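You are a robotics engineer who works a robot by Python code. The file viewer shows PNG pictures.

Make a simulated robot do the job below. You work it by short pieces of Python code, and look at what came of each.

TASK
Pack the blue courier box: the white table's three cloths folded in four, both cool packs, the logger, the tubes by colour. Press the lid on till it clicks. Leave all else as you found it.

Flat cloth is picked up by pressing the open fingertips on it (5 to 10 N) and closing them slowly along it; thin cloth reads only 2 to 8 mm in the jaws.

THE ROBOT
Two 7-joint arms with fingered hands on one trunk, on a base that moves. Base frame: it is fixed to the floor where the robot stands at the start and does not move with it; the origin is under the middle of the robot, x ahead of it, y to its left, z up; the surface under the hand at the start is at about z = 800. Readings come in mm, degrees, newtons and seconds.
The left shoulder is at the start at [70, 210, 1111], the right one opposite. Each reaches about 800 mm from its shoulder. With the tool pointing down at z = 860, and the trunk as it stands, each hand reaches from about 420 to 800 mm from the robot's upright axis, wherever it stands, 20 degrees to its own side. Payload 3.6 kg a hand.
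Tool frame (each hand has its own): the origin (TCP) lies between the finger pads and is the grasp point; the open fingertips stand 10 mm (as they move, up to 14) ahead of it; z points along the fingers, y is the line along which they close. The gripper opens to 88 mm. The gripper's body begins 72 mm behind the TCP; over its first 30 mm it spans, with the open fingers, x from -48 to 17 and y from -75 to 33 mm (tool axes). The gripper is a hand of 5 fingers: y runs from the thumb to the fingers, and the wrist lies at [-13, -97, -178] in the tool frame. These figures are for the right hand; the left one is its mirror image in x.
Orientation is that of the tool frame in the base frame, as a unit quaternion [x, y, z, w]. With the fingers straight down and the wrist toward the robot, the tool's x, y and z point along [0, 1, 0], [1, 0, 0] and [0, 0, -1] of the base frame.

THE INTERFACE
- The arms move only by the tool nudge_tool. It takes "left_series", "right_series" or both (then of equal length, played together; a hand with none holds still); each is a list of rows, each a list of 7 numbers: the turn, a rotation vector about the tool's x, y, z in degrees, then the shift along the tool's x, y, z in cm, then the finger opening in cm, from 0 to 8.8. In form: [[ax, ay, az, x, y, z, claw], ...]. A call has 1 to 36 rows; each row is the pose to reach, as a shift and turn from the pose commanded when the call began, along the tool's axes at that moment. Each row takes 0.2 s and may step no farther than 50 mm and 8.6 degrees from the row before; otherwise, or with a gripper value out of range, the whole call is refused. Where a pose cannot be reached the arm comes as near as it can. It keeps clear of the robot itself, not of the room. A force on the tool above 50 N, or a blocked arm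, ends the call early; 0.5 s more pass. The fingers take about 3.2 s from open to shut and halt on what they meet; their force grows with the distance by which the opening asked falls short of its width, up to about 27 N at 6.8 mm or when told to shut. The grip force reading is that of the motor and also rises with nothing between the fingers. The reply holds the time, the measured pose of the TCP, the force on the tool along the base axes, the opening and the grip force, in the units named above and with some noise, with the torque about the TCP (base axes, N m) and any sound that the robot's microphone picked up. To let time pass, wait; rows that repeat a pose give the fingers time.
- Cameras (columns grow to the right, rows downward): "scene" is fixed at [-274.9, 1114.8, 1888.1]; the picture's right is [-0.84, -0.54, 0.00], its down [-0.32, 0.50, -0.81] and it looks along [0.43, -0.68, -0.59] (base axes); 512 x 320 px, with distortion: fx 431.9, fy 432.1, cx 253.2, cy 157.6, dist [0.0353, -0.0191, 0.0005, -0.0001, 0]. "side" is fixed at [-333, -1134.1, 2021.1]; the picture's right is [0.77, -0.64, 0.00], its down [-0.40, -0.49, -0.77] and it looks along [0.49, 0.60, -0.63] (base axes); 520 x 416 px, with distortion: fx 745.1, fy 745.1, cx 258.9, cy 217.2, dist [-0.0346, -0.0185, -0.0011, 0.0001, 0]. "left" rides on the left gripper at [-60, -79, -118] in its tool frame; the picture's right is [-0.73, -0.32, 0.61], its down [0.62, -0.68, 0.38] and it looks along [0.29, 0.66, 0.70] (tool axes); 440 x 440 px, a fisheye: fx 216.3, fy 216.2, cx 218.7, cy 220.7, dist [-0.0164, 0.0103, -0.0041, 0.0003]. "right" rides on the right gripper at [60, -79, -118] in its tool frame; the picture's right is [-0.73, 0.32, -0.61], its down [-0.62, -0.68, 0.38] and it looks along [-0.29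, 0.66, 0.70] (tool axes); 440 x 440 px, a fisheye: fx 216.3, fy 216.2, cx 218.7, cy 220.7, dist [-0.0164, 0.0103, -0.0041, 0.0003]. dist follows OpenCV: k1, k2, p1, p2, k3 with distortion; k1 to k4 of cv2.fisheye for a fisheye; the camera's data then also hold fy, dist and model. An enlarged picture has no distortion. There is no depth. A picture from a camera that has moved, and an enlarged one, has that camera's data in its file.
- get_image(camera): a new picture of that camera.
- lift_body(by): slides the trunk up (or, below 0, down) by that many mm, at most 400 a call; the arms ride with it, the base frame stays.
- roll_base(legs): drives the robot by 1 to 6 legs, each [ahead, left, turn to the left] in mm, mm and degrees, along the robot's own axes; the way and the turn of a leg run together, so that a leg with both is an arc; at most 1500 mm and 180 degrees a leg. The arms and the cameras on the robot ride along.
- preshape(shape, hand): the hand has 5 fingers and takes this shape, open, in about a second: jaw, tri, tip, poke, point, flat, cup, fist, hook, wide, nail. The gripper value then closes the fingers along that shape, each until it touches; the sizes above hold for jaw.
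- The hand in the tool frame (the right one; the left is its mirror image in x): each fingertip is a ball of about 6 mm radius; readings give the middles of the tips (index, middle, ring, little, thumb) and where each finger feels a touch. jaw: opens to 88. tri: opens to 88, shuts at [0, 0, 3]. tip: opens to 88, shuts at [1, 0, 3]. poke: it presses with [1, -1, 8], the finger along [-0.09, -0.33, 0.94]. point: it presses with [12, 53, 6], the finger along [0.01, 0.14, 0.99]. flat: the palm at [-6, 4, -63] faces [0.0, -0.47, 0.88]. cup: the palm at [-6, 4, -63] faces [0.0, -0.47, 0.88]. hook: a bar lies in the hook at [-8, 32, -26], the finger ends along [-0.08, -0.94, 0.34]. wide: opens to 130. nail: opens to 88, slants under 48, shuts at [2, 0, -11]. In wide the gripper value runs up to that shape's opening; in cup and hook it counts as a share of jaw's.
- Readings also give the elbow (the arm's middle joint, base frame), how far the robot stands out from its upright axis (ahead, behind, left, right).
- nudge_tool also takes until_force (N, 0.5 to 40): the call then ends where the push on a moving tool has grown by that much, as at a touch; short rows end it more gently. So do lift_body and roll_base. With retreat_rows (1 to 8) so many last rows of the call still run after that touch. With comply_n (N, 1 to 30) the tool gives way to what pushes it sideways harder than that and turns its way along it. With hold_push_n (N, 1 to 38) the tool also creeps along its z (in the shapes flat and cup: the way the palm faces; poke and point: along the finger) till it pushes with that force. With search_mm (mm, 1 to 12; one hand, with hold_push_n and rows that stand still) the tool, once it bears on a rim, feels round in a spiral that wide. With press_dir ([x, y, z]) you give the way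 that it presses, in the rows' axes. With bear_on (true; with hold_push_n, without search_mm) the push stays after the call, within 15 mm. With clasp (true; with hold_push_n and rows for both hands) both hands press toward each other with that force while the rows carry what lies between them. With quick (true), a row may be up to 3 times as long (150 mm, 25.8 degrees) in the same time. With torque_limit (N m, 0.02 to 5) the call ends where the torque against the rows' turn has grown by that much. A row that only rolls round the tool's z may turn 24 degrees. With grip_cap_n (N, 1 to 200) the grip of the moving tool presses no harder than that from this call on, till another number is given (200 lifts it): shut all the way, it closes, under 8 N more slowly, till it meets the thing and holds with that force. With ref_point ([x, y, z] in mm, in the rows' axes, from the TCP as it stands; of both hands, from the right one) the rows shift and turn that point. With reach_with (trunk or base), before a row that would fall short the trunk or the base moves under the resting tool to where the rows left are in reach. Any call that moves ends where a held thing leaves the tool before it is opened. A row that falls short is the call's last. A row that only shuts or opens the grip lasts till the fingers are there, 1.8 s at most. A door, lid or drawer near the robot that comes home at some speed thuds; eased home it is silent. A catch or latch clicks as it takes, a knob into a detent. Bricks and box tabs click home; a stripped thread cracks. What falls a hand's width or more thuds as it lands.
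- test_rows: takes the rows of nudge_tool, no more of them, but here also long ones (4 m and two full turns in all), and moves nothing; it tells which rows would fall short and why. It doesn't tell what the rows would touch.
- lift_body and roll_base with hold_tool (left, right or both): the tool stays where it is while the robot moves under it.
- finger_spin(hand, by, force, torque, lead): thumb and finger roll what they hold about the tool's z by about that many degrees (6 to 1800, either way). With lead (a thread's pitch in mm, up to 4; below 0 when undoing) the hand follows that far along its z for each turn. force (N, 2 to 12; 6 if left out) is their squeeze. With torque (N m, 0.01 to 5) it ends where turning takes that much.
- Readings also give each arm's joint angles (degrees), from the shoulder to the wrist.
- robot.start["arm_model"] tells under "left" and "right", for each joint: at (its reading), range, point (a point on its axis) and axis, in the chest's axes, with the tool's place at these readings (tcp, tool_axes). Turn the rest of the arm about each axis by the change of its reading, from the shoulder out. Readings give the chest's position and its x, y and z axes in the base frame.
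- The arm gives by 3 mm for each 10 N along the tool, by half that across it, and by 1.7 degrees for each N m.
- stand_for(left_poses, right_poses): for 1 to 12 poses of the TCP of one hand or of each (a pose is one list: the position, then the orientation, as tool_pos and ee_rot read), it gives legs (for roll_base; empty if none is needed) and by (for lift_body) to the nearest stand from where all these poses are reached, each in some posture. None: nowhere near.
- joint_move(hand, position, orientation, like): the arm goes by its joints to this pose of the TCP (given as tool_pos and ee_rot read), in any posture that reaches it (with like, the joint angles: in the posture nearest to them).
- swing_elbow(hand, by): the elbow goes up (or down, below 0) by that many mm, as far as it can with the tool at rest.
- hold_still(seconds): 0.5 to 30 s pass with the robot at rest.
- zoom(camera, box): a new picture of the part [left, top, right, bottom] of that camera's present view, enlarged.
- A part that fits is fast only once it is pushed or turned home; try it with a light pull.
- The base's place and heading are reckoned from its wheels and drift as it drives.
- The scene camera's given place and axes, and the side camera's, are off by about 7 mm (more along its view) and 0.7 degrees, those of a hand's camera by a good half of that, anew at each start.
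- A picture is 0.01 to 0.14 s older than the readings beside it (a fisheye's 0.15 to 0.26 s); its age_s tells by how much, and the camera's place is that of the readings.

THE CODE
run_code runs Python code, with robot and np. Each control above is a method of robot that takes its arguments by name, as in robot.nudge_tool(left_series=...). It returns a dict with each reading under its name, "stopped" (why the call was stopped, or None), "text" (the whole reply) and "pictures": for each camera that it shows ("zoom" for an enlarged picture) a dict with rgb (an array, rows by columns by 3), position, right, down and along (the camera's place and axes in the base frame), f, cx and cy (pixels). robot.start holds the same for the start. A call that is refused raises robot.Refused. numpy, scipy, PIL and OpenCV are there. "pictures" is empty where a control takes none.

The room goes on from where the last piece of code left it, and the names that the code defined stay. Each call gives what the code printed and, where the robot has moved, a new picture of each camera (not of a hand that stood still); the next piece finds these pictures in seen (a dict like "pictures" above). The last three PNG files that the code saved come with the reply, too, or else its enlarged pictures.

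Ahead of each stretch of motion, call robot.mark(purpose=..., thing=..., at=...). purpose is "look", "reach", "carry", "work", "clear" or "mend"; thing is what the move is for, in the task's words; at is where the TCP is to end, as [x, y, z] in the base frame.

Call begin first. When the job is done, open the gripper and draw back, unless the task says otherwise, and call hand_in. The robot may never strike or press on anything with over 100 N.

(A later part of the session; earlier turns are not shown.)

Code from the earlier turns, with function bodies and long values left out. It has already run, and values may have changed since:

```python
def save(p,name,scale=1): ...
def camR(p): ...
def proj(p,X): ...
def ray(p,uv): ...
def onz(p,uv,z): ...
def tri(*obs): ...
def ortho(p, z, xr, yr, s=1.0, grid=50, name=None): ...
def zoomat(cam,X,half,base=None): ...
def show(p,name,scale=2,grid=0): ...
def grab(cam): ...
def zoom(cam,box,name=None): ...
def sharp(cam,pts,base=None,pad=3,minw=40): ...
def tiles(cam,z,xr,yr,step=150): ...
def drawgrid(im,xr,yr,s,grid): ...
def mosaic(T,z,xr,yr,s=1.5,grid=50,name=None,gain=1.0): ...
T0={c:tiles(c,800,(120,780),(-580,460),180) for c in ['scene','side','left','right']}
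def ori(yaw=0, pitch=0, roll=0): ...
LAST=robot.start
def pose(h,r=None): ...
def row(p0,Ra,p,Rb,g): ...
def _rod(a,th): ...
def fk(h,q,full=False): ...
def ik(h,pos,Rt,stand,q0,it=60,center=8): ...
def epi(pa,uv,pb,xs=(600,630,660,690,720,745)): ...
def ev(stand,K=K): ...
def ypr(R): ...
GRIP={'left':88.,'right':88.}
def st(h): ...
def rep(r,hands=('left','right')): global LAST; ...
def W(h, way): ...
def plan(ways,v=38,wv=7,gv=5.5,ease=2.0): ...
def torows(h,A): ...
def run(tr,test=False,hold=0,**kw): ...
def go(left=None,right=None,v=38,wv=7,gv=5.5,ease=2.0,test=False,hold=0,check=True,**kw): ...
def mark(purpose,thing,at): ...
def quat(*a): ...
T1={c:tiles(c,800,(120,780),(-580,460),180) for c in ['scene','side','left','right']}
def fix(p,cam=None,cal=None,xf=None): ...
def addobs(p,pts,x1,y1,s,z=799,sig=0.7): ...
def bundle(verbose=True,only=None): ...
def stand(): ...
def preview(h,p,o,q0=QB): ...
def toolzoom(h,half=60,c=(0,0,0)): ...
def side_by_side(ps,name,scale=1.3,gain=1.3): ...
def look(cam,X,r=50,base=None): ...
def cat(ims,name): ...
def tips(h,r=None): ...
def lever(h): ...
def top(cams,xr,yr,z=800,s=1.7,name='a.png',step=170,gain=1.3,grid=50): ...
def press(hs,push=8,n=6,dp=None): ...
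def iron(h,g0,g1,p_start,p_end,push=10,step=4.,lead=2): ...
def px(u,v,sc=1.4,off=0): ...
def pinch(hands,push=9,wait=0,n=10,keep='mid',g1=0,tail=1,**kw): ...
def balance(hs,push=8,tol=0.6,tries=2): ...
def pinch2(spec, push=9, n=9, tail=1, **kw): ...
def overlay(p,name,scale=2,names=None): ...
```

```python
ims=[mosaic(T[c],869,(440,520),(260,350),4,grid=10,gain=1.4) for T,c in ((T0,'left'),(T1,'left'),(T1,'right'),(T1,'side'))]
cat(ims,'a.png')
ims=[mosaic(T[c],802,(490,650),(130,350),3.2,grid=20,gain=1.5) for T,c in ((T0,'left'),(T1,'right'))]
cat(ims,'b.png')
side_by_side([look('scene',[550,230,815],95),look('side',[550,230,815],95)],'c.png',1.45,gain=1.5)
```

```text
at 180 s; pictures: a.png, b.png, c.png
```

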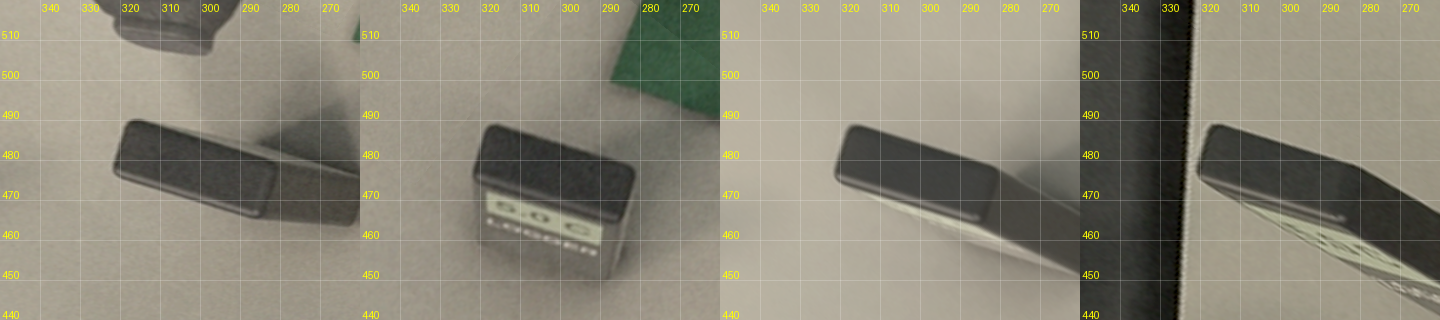

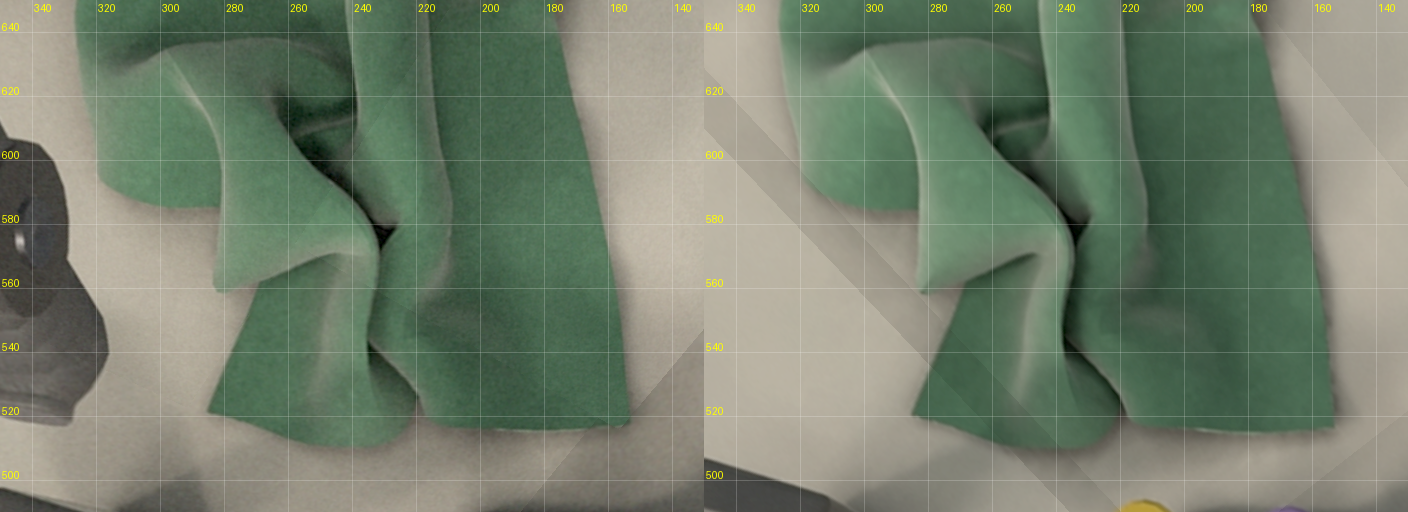

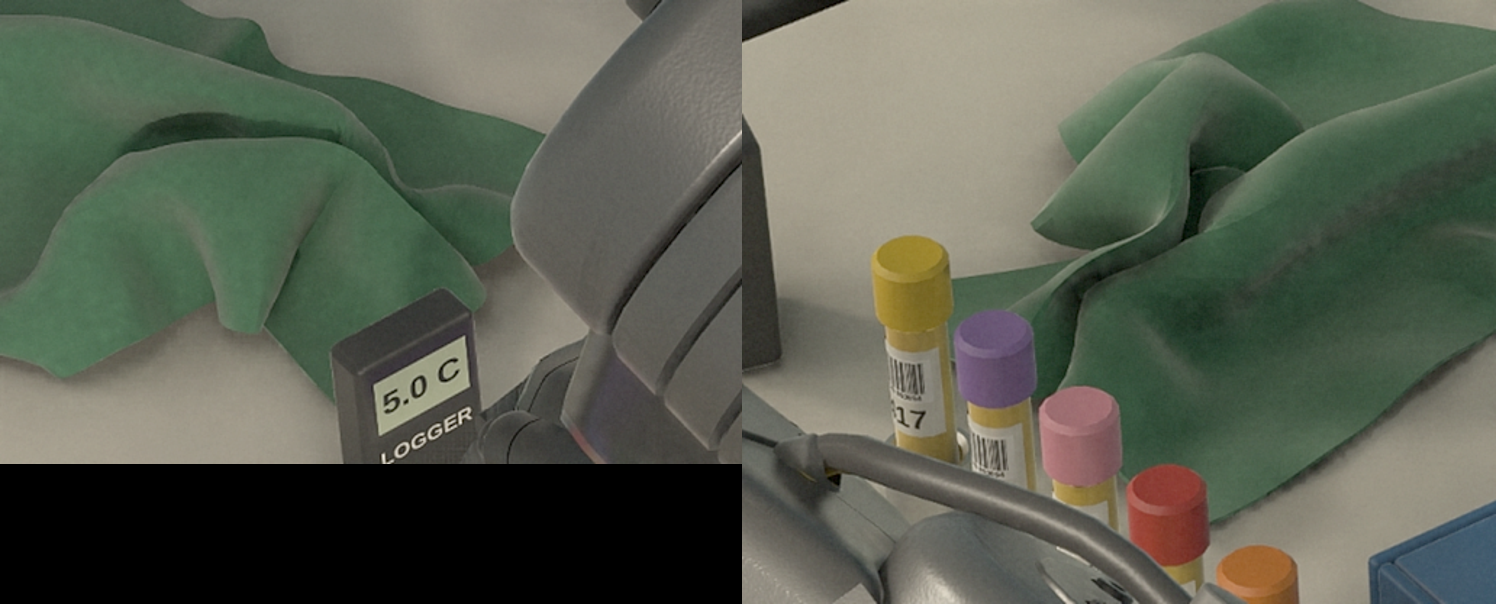

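```python
mark('reach','green cloth',[533,181,850])
go(left=[[360,390,960,-35,8,0,36],[480,365,955,-62,6,0,20],[520,350,935,-75,6,0,14],[525,345,925,-75,6,0,14]],right=[[380,-60,960,60,0,0,30],[490,130,960,64,0,0,36],[531,179,925,65,0,0,36],[533,181,850,65,0.4,0,36]],v=32)
side_by_side([look('side',[490,150,880],120),look('left',[490,160,870],120)],'a.png',1.5,gain=1.5)
T=top(['right','left'],(480,640),(120,330),s=3,name='c.png',z=801,grid=20,gain=1.5)
```

```text
left hand would fall short: row 10, 11, 12, 13, 14, 15, 16, 17, 18, 19 (row 10: joint 1, 7 at its end (1 is at the shoulder); short by 14.0 mm and 3.0 degrees; another posture of the arm reaches the last pose; with reach_with the robot looks for a place from which the rows are in reach)
left fingertips at the last pose, as now bent (base frame): [[527.0, 317.0, 925.0], [542.0, 320.0, 925.0], [554.0, 324.0, 928.0], [567.0, 326.0, 938.0], [517.0, 373.0, 920.0]]
right fingertips at the last pose, as now bent (base frame): [[536.0, 202.0, 849.0], [548.0, 196.0, 849.0], [561.0, 190.0, 852.0], [574.0, 186.0, 863.0], [524.0, 164.0, 849.0]]
Traceback (most recent call last):
  File "code77", line 3, in <module>
    go(left=[[360,390,960,-35,8,0,36],[480,365,955,-62,6,0,20],[520,350,935,-75,6,0,14],[525,345,925,-75,6,0,14]],right=[[380,-60,960,60,0,0,30],[490,130,960,64,0,0,36],[531,179,925,65,0,0,36],[533,181,850,65,0.4,0,36]],v=32)
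    ~~^^^^^^^^^^^^^^^^^^^^^^^^^^^^^^^^^^^^^^^^^^^^^^^^^^^^^^^^^^^^^^^^^^^^^^^^^^^^^^^^^^^^^^^^^^^^^^^^^^^^^^^^^^^^^^^^^^^^^^^^^^^^^^^^^^^^^^^^^^^^^^^^^^^^^^^^^^^^^^^^^^^^^^^^^^^^^^^^^^^^^^^^^^^^^^^^^^^^^^^^^^^^^^^^^^^^^^^^^^^
  File "code15", line 56, in go
    if 'fall short' in r['text']: print(r['text']); raise RuntimeError('short')
                                                    ^^^^^^^^^^^^^^^^^^^^^^^^^^^
RuntimeError: short
at 180 s; pictures: scene, side
```

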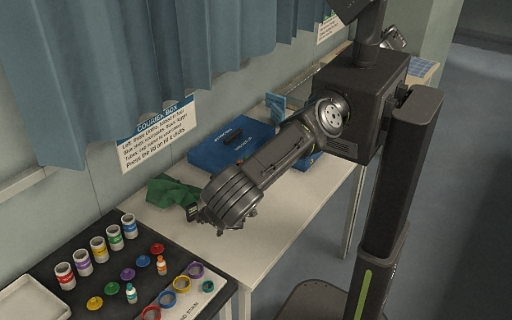

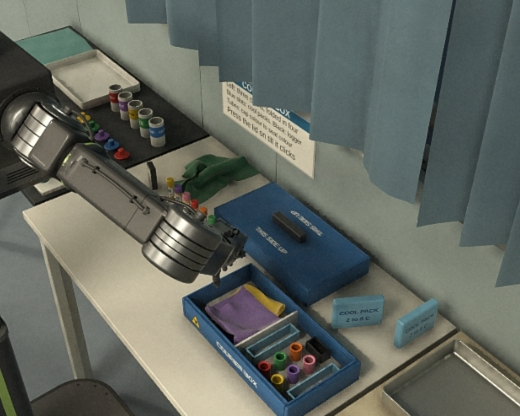

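```python
Rw=[[380,-60,960,60,0,0,30],[490,130,960,64,0,0,36],[531,179,925,65,0,0,36],[533,181,850,65,0.4,0,36]]
for Lw in ([[390,375,960,-20,4,0,36],[490,350,955,-25,2,0,24],[520,345,940,-55,4,0,16],[525,345,925,-75,6,0,14]],
           [[400,340,960,-20,0,0,36],[500,320,955,-30,0,0,24],[520,335,940,-55,2,0,16],[525,345,925,-75,6,0,14]]):
    go(left=Lw,right=Rw,v=32,test=True)
ql=preview('left',[522,345,935],(-75,6))
```

```text
21 rows: ['every row is in reach']
21 rows: ['every row is in reach']
left [ 45.2  47.6 -60.8  67.6 109.5 -57.1 -78. ] 0.0 24 [ 227.5  511.2 1194. ]
[[302.0, 402.0, 946.0], [338.0, 476.0, 928.0], [353.0, 531.0, 908.0], [358.0, 558.0, 885.0], [365.0, 554.0, 863.0], [384.0, 524.0, 851.0], [417.0, 474.0, 856.0], [462.0, 413.0, 883.0], [516.0, 349.0, 935.0]]
at 180 s; pictures: scene, side
```

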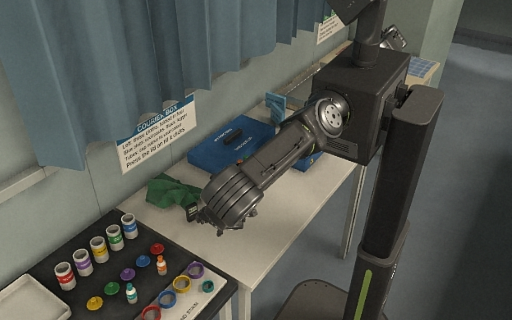

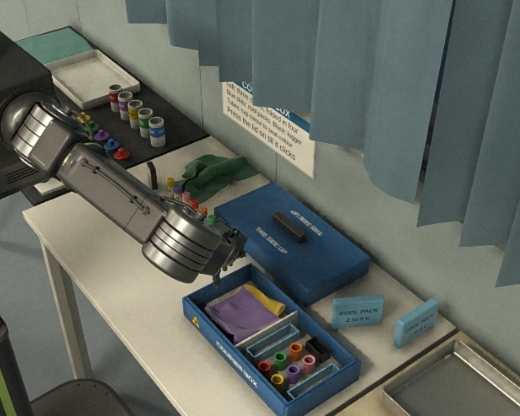

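```python
mark('reach','green cloth',[533,181,850])
go(left=Lw,right=Rw,v=32)
side_by_side([look('side',[490,150,880],120),look('left',[490,160,870],120)],'a.png',1.5,gain=1.5)
T=top(['right','left'],(480,640),(120,330),s=3,name='c.png',z=801,grid=20,gain=1.5)
```

```text
t 185.2 stopped: None base [-12.9, 93.2, -0.4] chest 1341.8
  left [524.5 345.4 925. ] ypr [-75.2   6.2  -0. ] F [-0.4, 0.2, 0.7] w 16.0 gf 0.1 q [38, 41, -44, 65, 97, -65, -78]
  right [532.4 182.5 851.5] ypr [65.3  0.6 -0.1] F [0.0, -0.1, -0.1] w 34.8 gf 0.0 q [52, -1, -81, 40, 80, -33, -35]
  > left joints allow a turn about the tool's z of: [30.0, -120.0]
  > right joints allow a turn about the tool's z of: [0.0, 0.0]
at 185 s; pictures: scene, right, left, side, a.png, c.png
```

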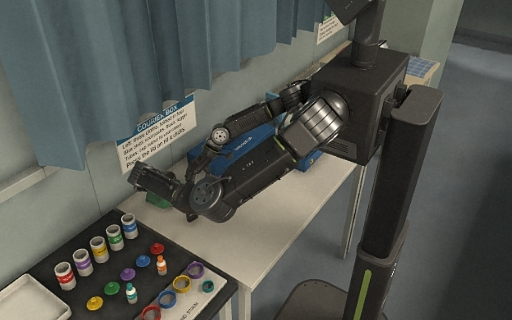

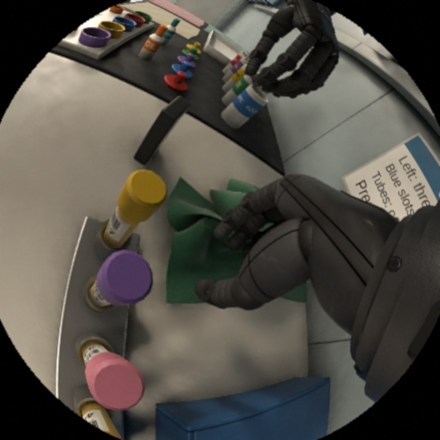

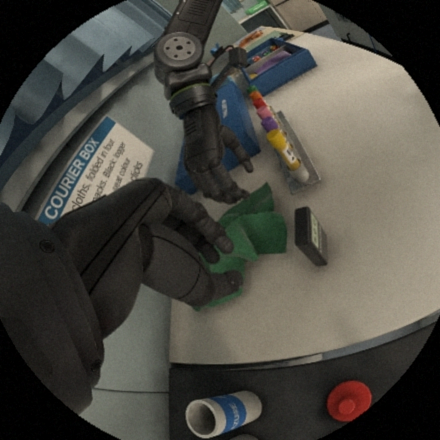

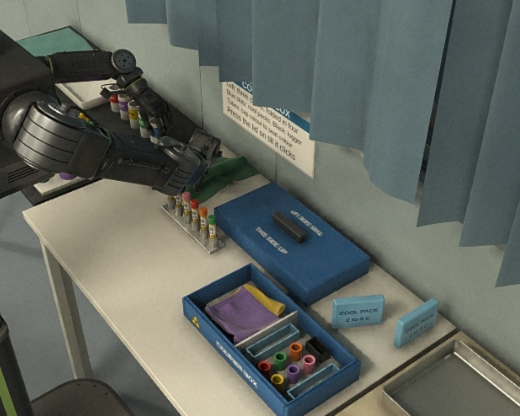

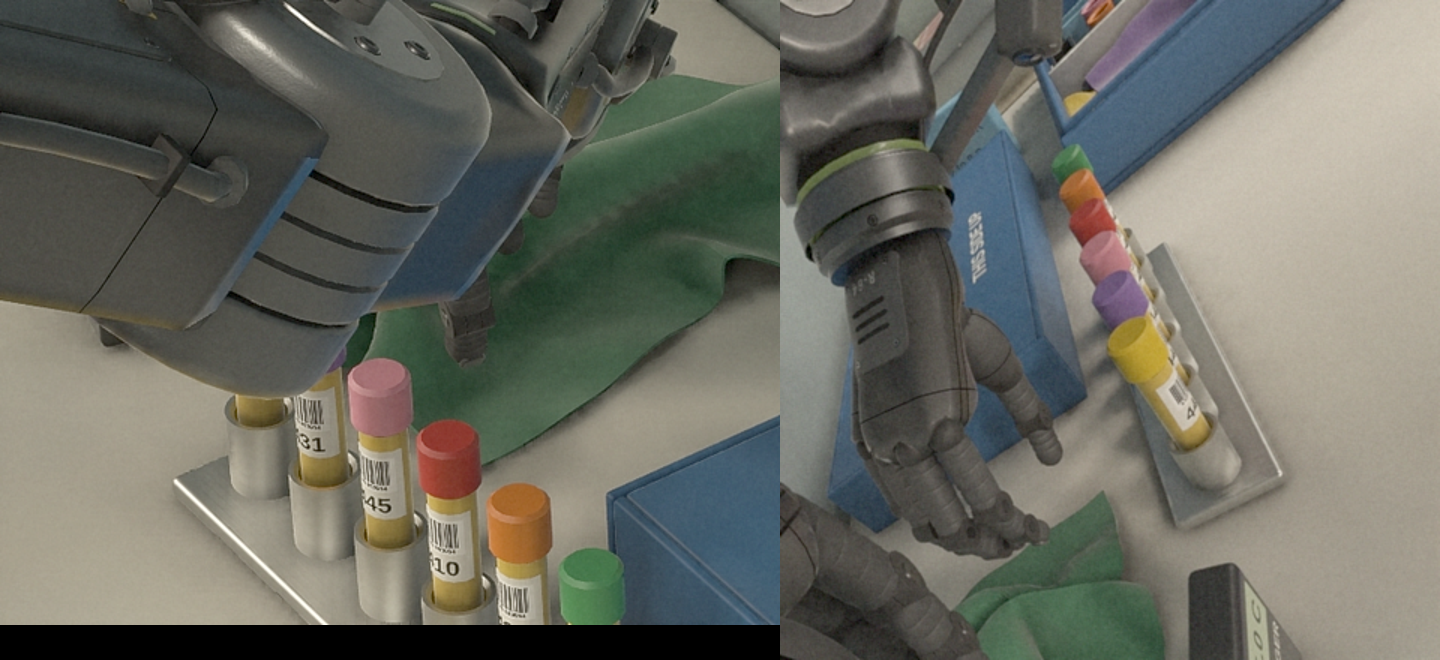

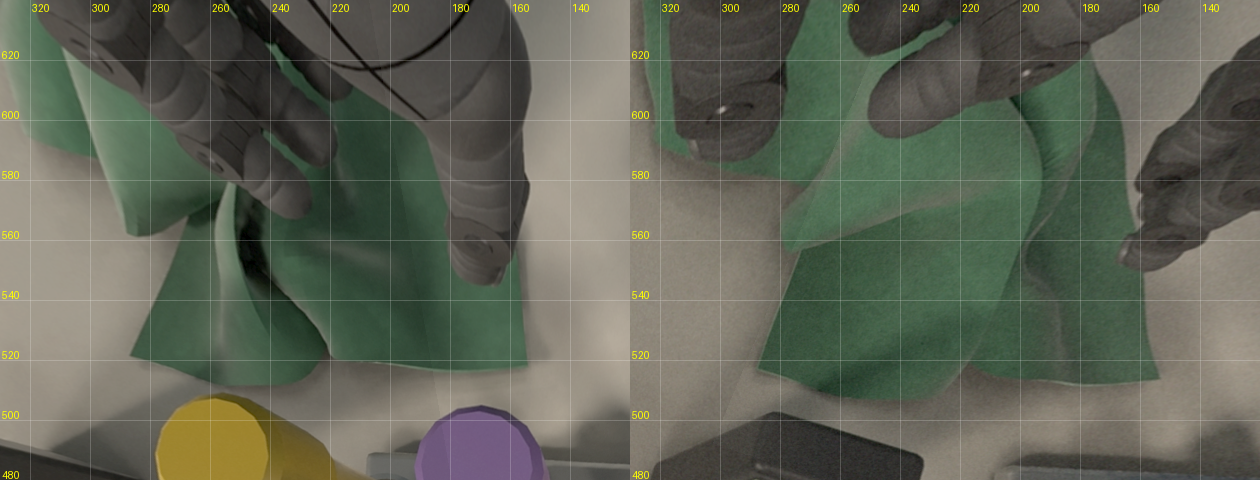

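```python
mark('reach','green cloth',[533,182,811])
rep(robot.lift_body(by=-37,until_force=6))
balance(['right'])
side_by_side([look('right',LAST['right_tool_pos'],70),look('left',LAST['right_tool_pos'],110)],'a.png',1.4,gain=1.6)
```

```text
t 188.1 stopped: None base [-12.9, 93.2, -0.4] chest 1305.2
  left [524.5 345.6 888.4] ypr [-75.2   6.2  -0. ] F [-0.6, 0.2, 0.1] w 16.0 gf 0.0 q [38, 42, -45, 65, 98, -64, -78]
  right [533.1 182.9 814.7] ypr [65.3  0.6 -0.1] F [0.0, -0.2, 0.0] w 34.8 gf 0.0 q [52, -2, -83, 40, 81, -33, -36]
t 189.7 stopped: None base [-12.9, 93.2, -0.4] chest 1305.2
  right [533.2 183.7 810.3] ypr [65.3  0.5 -0.1] F [-0.3, -0.1, 8.9] w 35.7 gf 0.1 q [52, -3, -82, 36, 82, -33, -39]
  > left_mean force: [-0.45, 0.18, 0.16]
  > right_mean force: [-0.09, -0.33, 5.49]
  > right joints allow a turn about the tool's z of: [0.0, 0.0]
right lever -17.8 tips [[538.6, 207.7, 807.0], [551.2, 201.9, 807.5], [564.3, 195.5, 810.4], [522.9, 160.7, 808.1]]
tilt {'right': np.float64(-0.44264968547433386)}
t 191.2 stopped: None base [-12.9, 93.2, -0.4] chest 1305.2
  right [532.9 184.3 810.5] ypr [65.3  0.6 -0.1] F [1.0, -0.4, 8.7] w 34.0 gf 0.2 q [52, -3, -82, 37, 82, -33, -39]
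  > left_mean force: [-0.31, 0.24, 0.2]
  > right_mean force: [1.05, -0.47, 8.07]
  > right joints allow a turn about the tool's z of: [0.0, 0.0]
right lever 13.8 tips [[537.6, 207.5, 806.4], [551.1, 202.6, 806.6], [564.0, 196.1, 810.6], [522.6, 161.3, 808.2]]
at 191 s; pictures: scene, right, left, side, a.png
```

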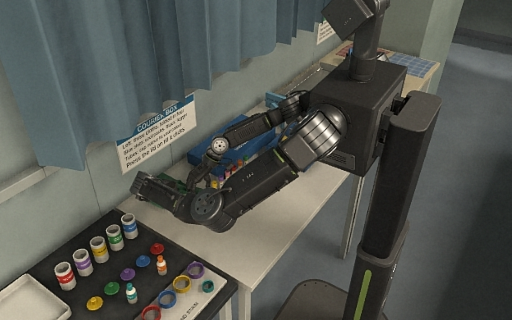

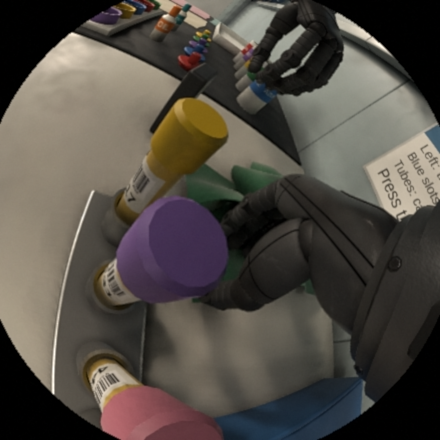

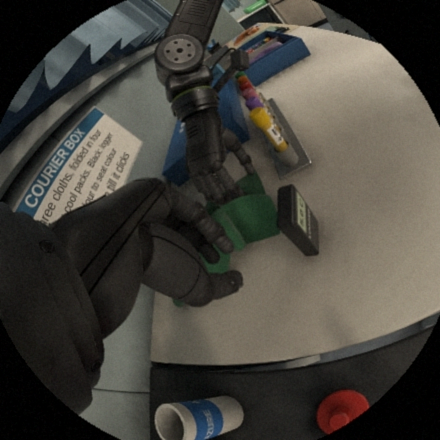

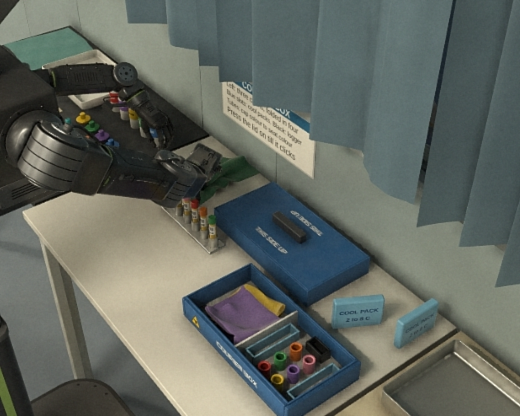

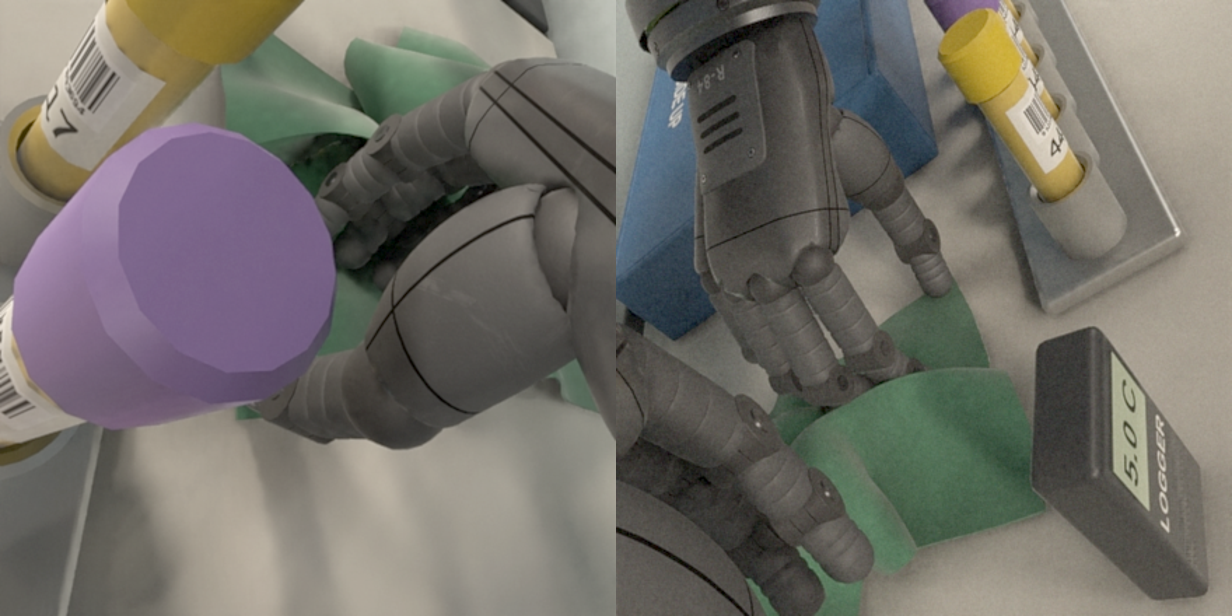

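```python
mark('work','green cloth',[528,174,809])
r=pinch2({'right':(-.3,0.4,2.0)},push=9,n=9,grip_cap_n=14)
side_by_side([look('right',LAST['right_tool_pos'],70),look('left',np.array(LAST['right_tool_pos'])+[0,30,0],80)],'a.png',1.4,gain=1.6)
T=top(['left'],(480,640),(120,330),s=3,name='c.png',z=802,grid=20,gain=1.5)
```

```text
t 194.2 stopped: None base [-12.9, 93.2, -0.4] chest 1305.2
  right [528.7 175.2 809.1] ypr [65.3  2.5 -0.2] F [0.6, 1.3, 9.4] w 10.4 gf 13.7 q [51, 1, -81, 42, 82, -31, -38]
  > right joints allow a turn about the tool's z of: [0.0, 0.0]
right [[5.3, 11.4, 3.1], [-8.5, 10.5, 2.5], [-22.6, 6.9, 0.3], [-36.0, 8.0, -9.3], [2.9, -1.3, -1.4]]
at 194 s; pictures: scene, right, side, a.png, c.png
```

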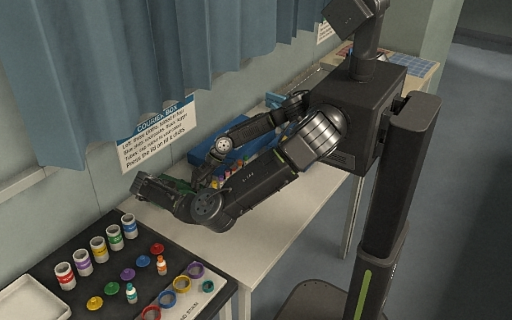

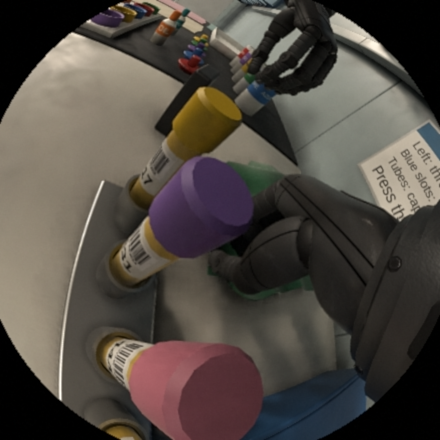

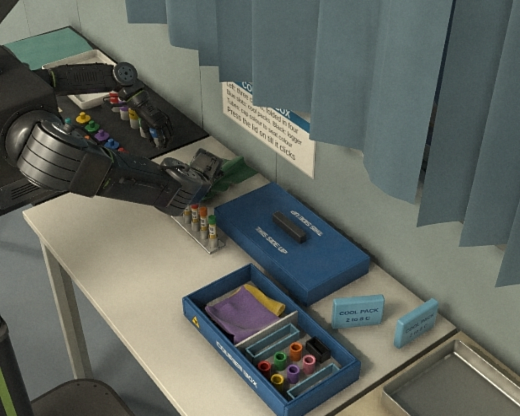

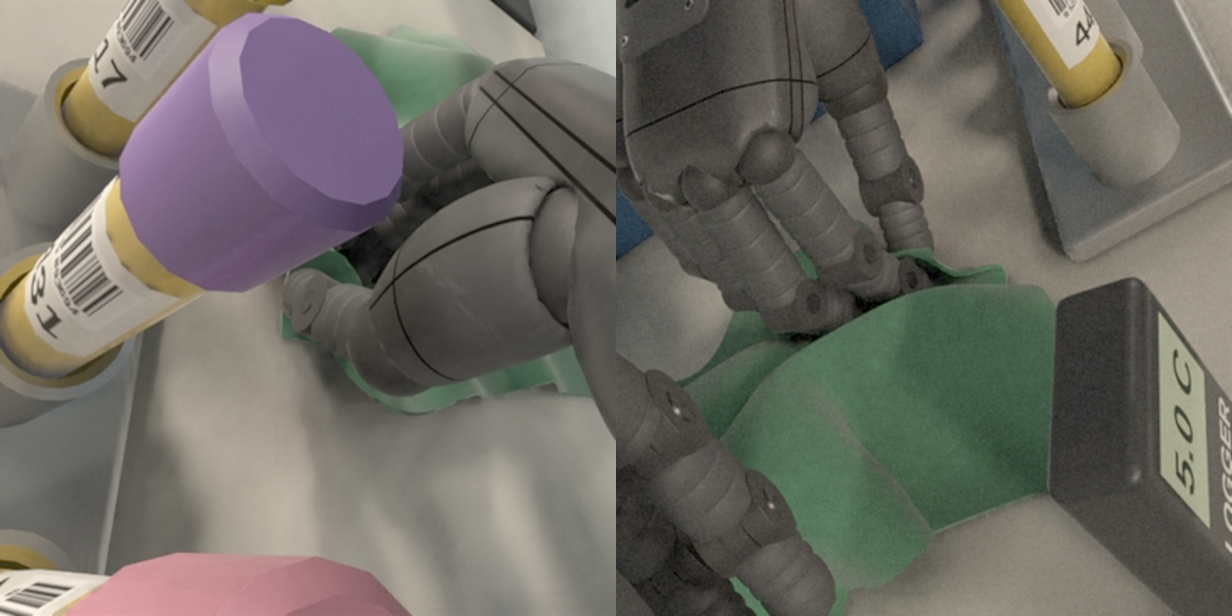

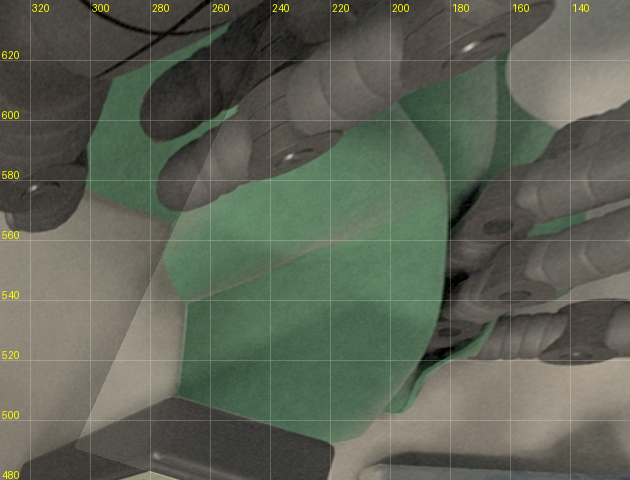

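```python
mark('work','green cloth',[548,150,890])
go(right=[[529,173,822,65,3],[538,162,858,62,5],[548,150,892,58,6]],v=16)
side_by_side([look('side',[550,220,830],120),look('left',[540,230,820],110)],'a.png',1.5,gain=1.6)
T=top(['right','left'],(470,650),(130,340),s=3,name='c.png',z=802,grid=20,gain=1.5)
```

```text
t 197.1 stopped: None base [-12.9, 93.2, -0.4] chest 1305.2
  right [546.4 147.4 887.4] ypr [58.   5.4 -0.1] F [-0.3, -0.1, -0.7] w 9.7 gf 14.1 q [56, 14, -81, 67, 65, -35, -8]
  > right joints allow a turn about the tool's z of: [80.0, -50.0]
at 197 s; pictures: scene, right, side, a.png, c.png
```

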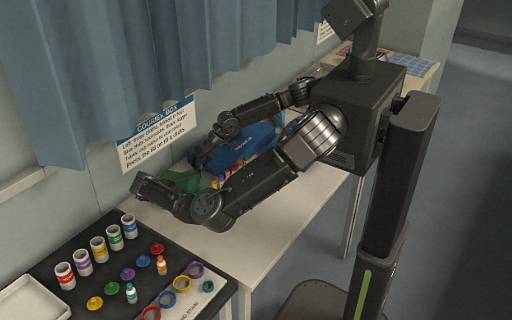

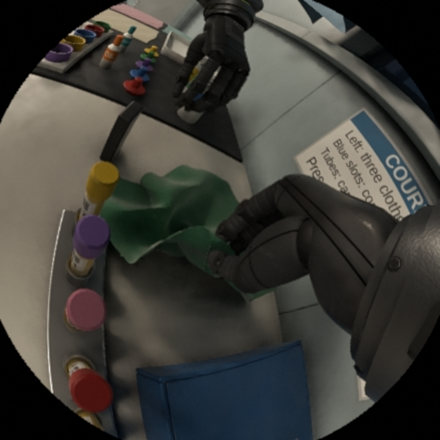

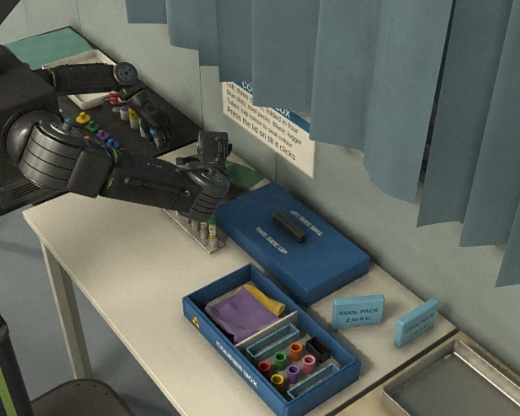

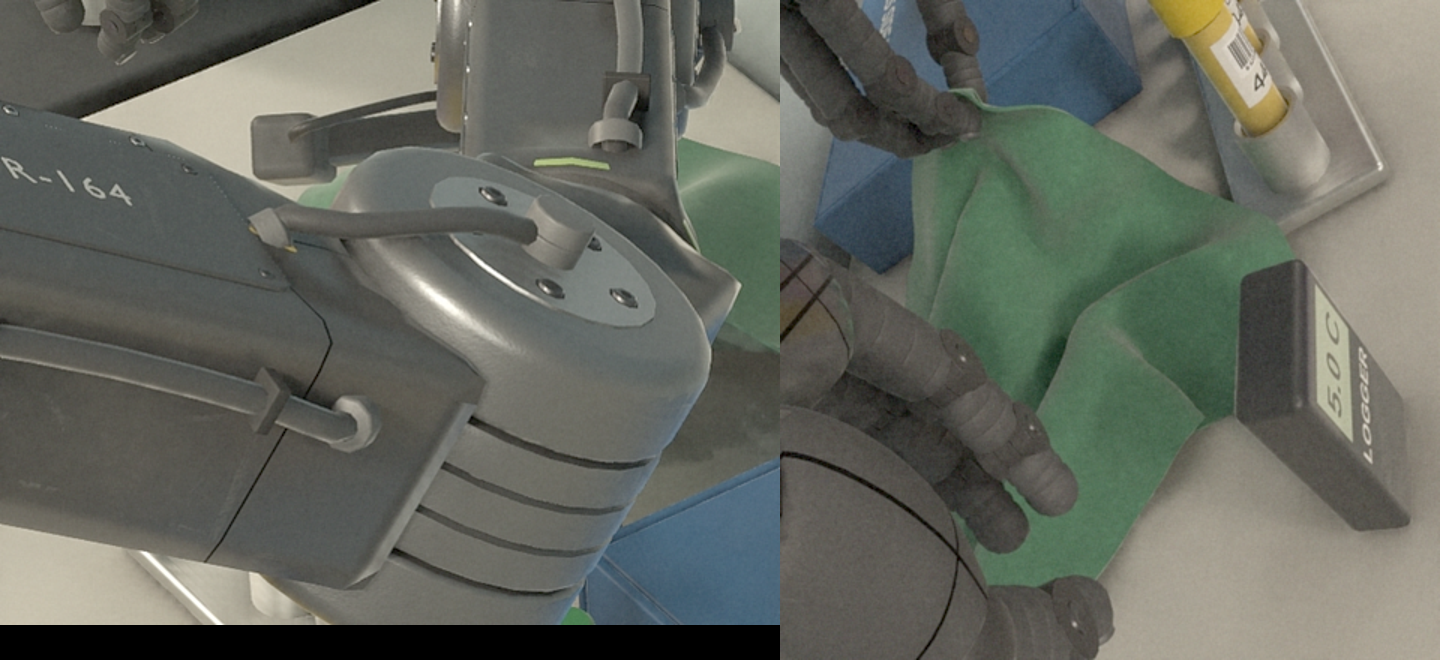

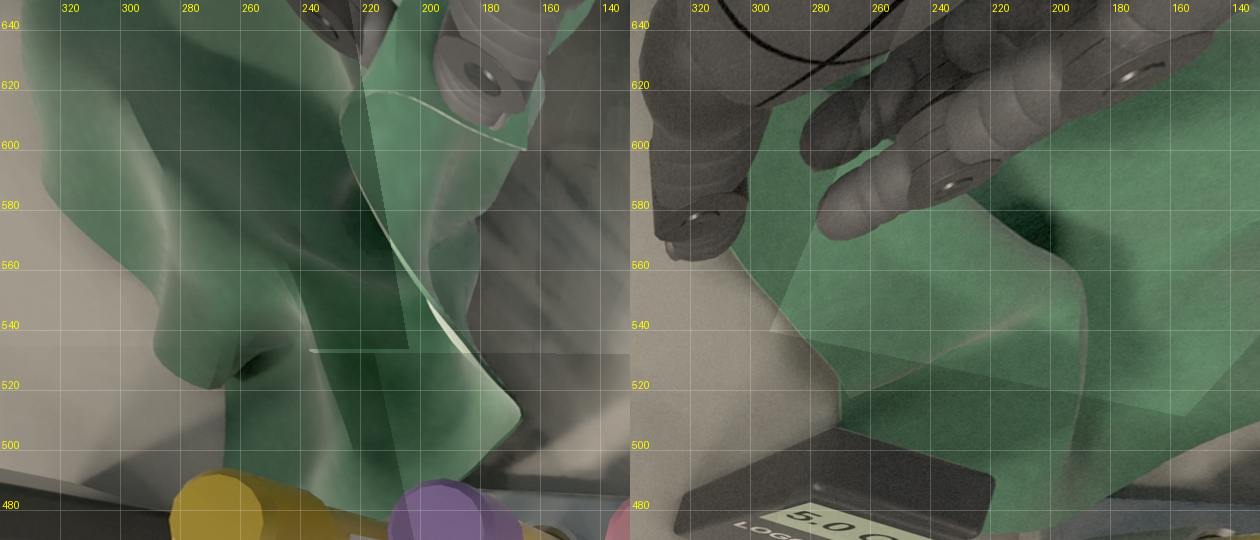

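```python
A=look('right',[520,240,810],100); B=look('scene',[540,240,820],150); C=look('side',[520,240,810],130)
side_by_side([A,B],'a.png',1.5,gain=1.6); show(C,'b.png',1.5)
T=top(['right','left'],(420,780),(100,380),s=2.2,name='c.png',z=802,grid=20,gain=1.5)
```

```text
at 197 s; pictures: a.png, b.png, c.png
```

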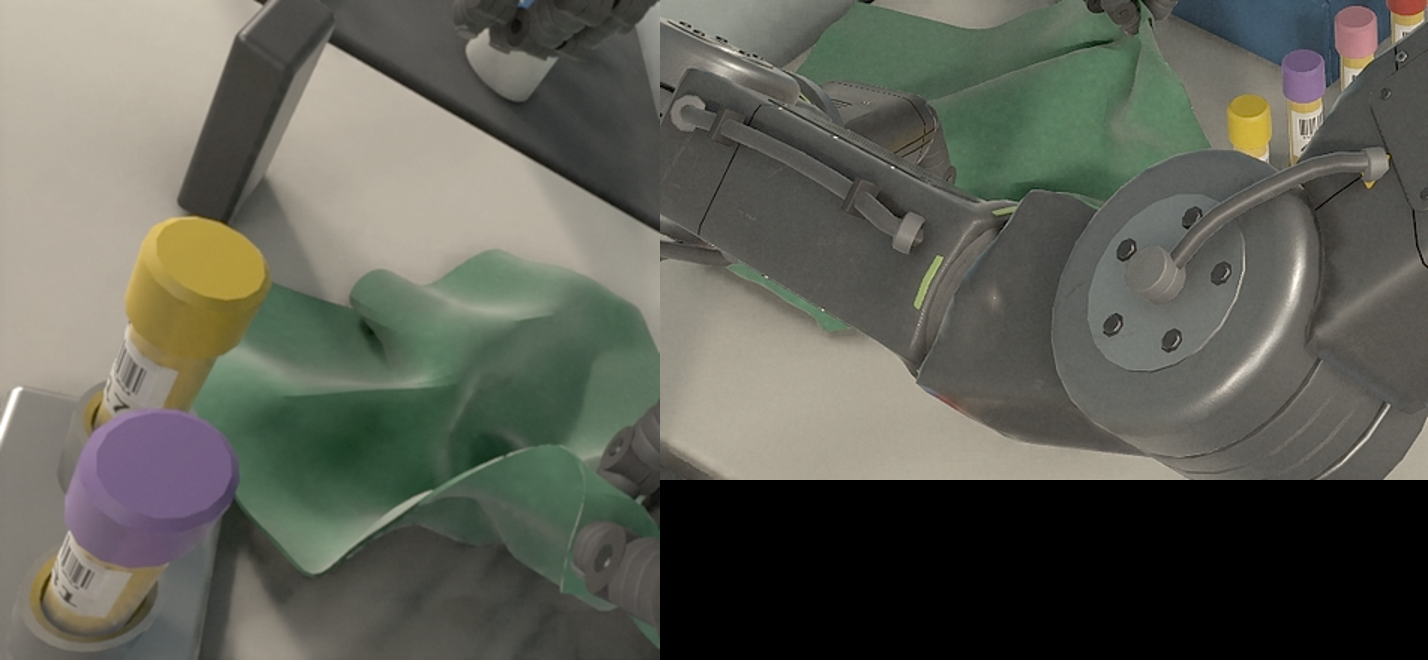

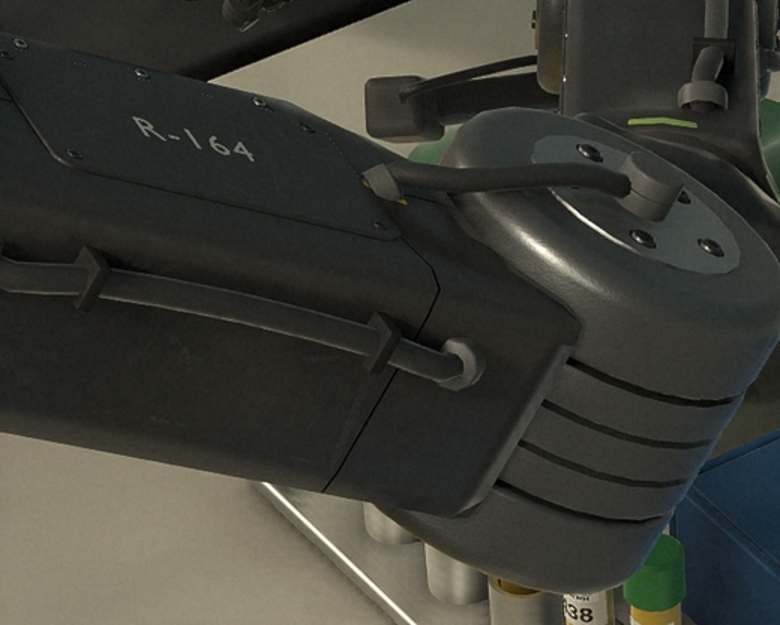

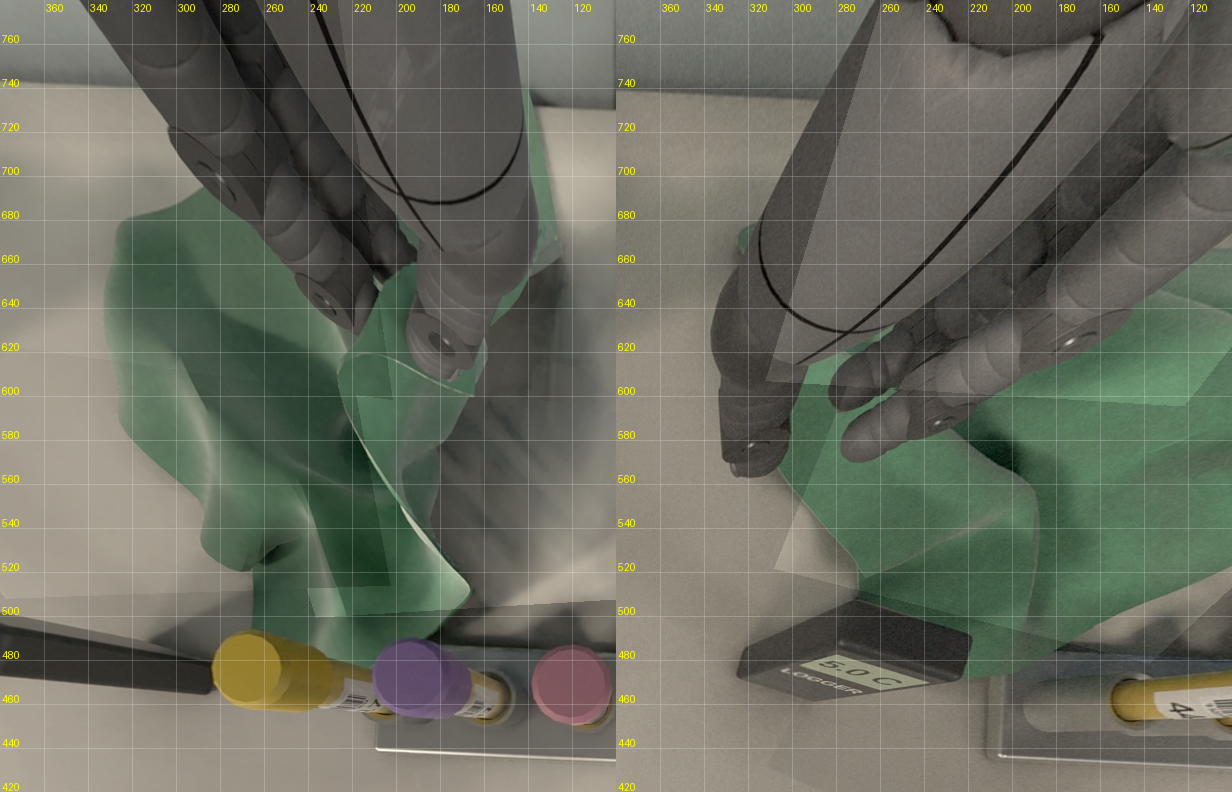

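```python
TC={c:tiles(c,860,(440,700),(410,620),140) for c in ('scene','right')}
cat([mosaic(TC['scene'],800,(440,700),(410,620),2,grid=20),mosaic(TC['scene'],875,(440,700),(410,620),2,grid=20),mosaic(TC['right'],875,(440,700),(410,620),2,grid=20)],'a.png')
Lw=[[520,290,895,-95,10,0,14],[508,248,865,-104,14,0,14],[507,245.5,815,-105,15,0,14]]
go(left=Lw,v=18,test=True)
```

```text
11 rows: ['left hand would fall short: row 10, 11 (row 10: joint 6 at its end (1 is at the shoulder); short by 6.0 mm and 0.0 degrees; the last pose is in reach with the trunk moved by -150.0 mm; with reach_with the robot looks for a place from which the rows are in reach)']
at 197 s; pictures: scene, side, a.png
```

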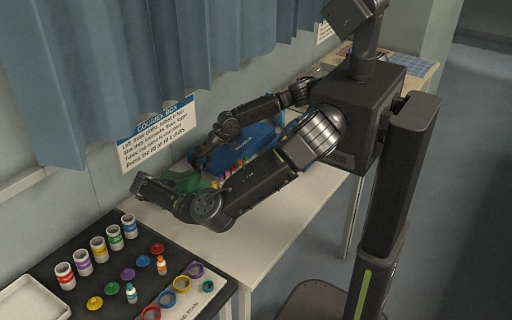

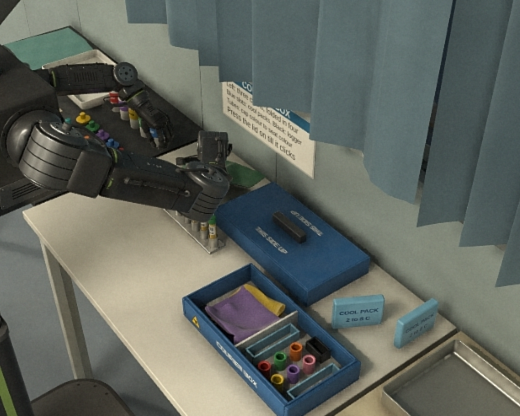

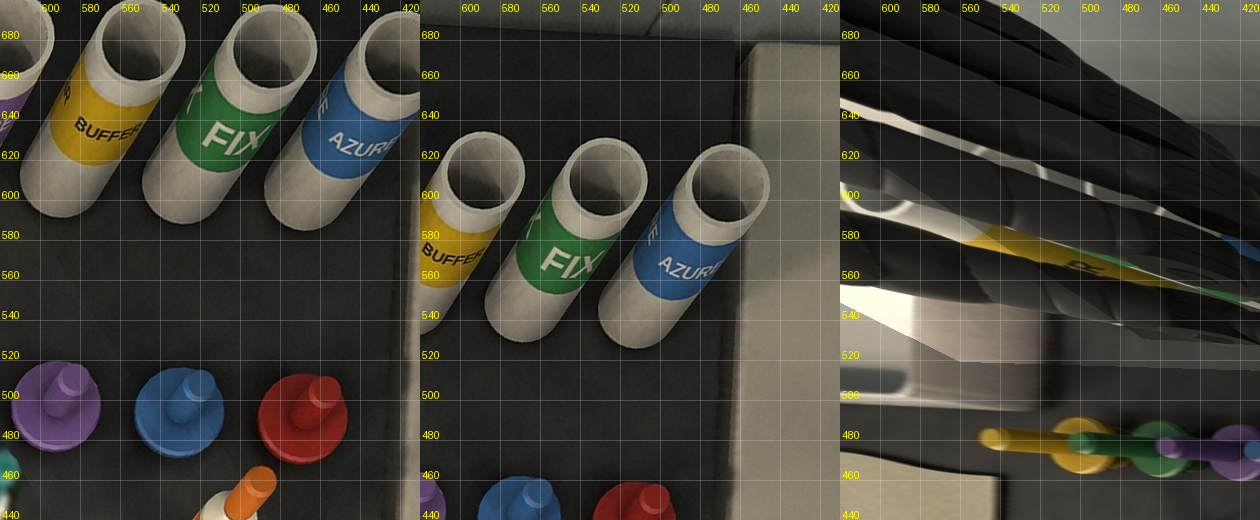

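```python
mark('reach','green cloth',[509,245,811])
go(left=[[521,290,895,-88,8,0,14],[510,248,865,-94,10,0,14],[509,245,815,-95,10,0,14]],v=18)
press(['left'],4,n=4)
side_by_side([look('left',[500,250,810],80),look('right',[505,250,815],90)],'a.png',1.5,gain=1.6)
```

```text
t 199.9 stopped: None base [-12.9, 93.2, -0.4] chest 1305.2
  left [508.9 244.2 814.8] ypr [-94.8  10.   -0.2] F [-0.7, 0.7, 0.3] w 16.0 gf 0.2 q [42, 21, -48, 40, 97, -72, -103]
  > left joints allow a turn about the tool's z of: [10.0, -150.0]
t 201.4 stopped: None base [-12.9, 93.2, -0.4] chest 1305.1
  left [509.2 243.4 809.6] ypr [-94.8   9.9  -0.2] F [-0.3, 0.6, 0.6] w 13.5 gf 0.1 q [42, 20, -48, 38, 97, -71, -104]
  > left_mean force: [-0.56, 0.72, 1.22]
  > right_mean force: [-0.25, -0.11, -0.63]
  > left joints allow a turn about the tool's z of: [10.0, -150.0]
left lever 72.3 tips [[502.8, 235.1, 809.7], [517.3, 231.7, 810.5], [531.9, 234.3, 811.2], [509.3, 247.8, 808.9]]
at 202 s; pictures: scene, left, side, a.png
```

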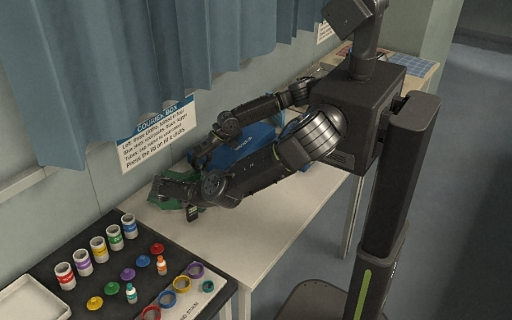

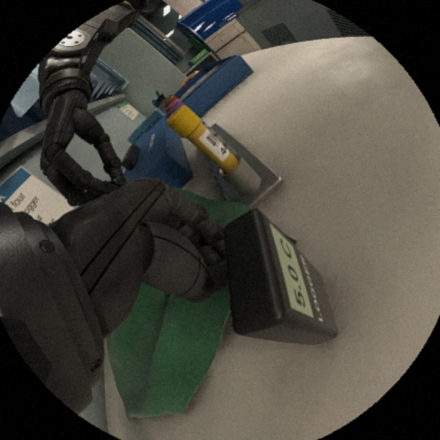

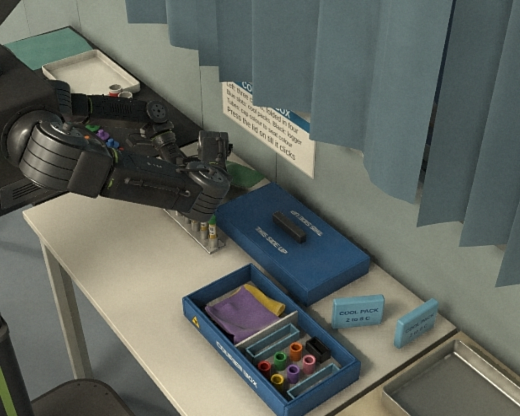

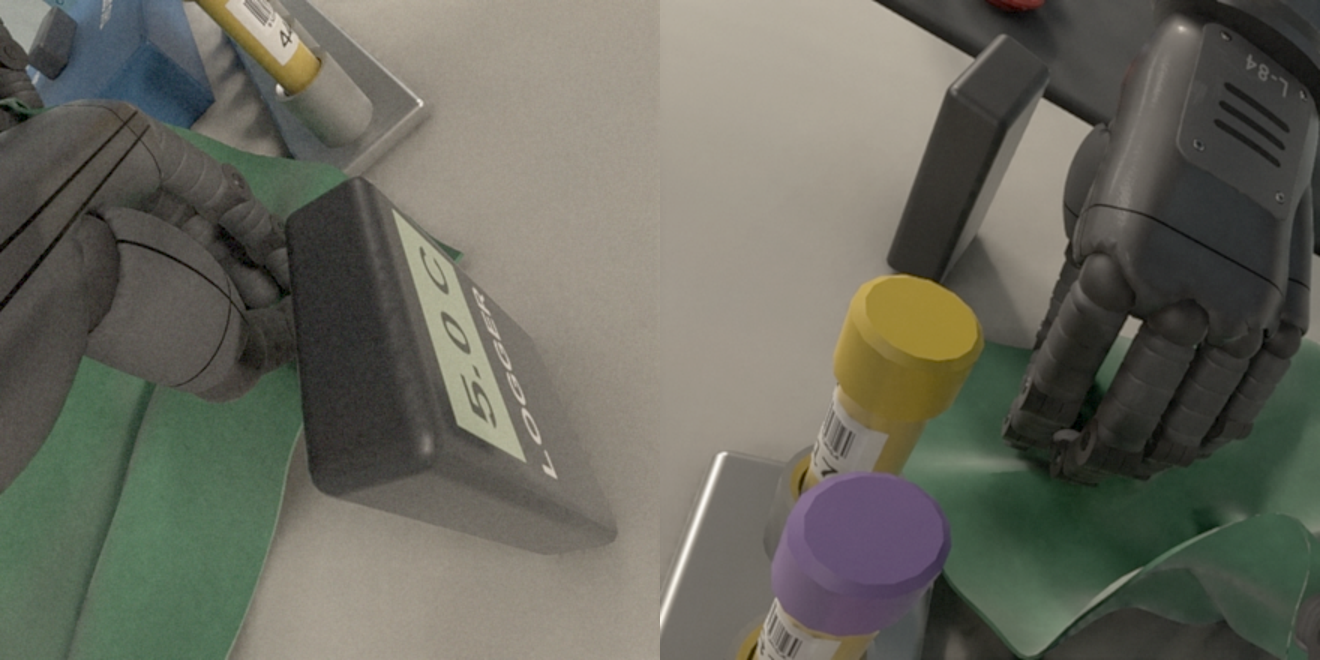

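```python
mark('work','green cloth',[552,315,809])
GRIP['left']=12
tr=plan({'left':[[509,244,808],[535,246,808,-90],[551,262,808,-82],[552,315,808,-74]]},v=12,wv=4)
run(tr,test=True)
run(tr,hold_push_n=5)
side_by_side([look('left',[530,310,810],90),look('right',[530,290,815],110)],'a.png',1.5,gain=1.6)
T=top(['right','left'],(450,700),(130,400),s=2.4,name='c.png',z=801,grid=20,gain=1.5)
```

```text
11 rows: ['every row is in reach']
t 203.8 stopped: None base [-12.9, 93.1, -0.4] chest 1305.7
  left [555.6 275.5 810.4] ypr [-78.8  10.4  -0.2] F [0.4, -2.2, 11.6] w 13.9 gf 0.1 q [52, 13, -42, 10, 100, -67, -111]
  > left hand out of reach, approached as far as the arm can: row 8 (row 8: joint 4 at its end (1 is at the shoulder); short by 11.0 mm and 2.0 degrees)
  > left joints allow a turn about the tool's z of: [0.0, 0.0]
at 204 s; pictures: scene, left, side, a.png, c.png
```

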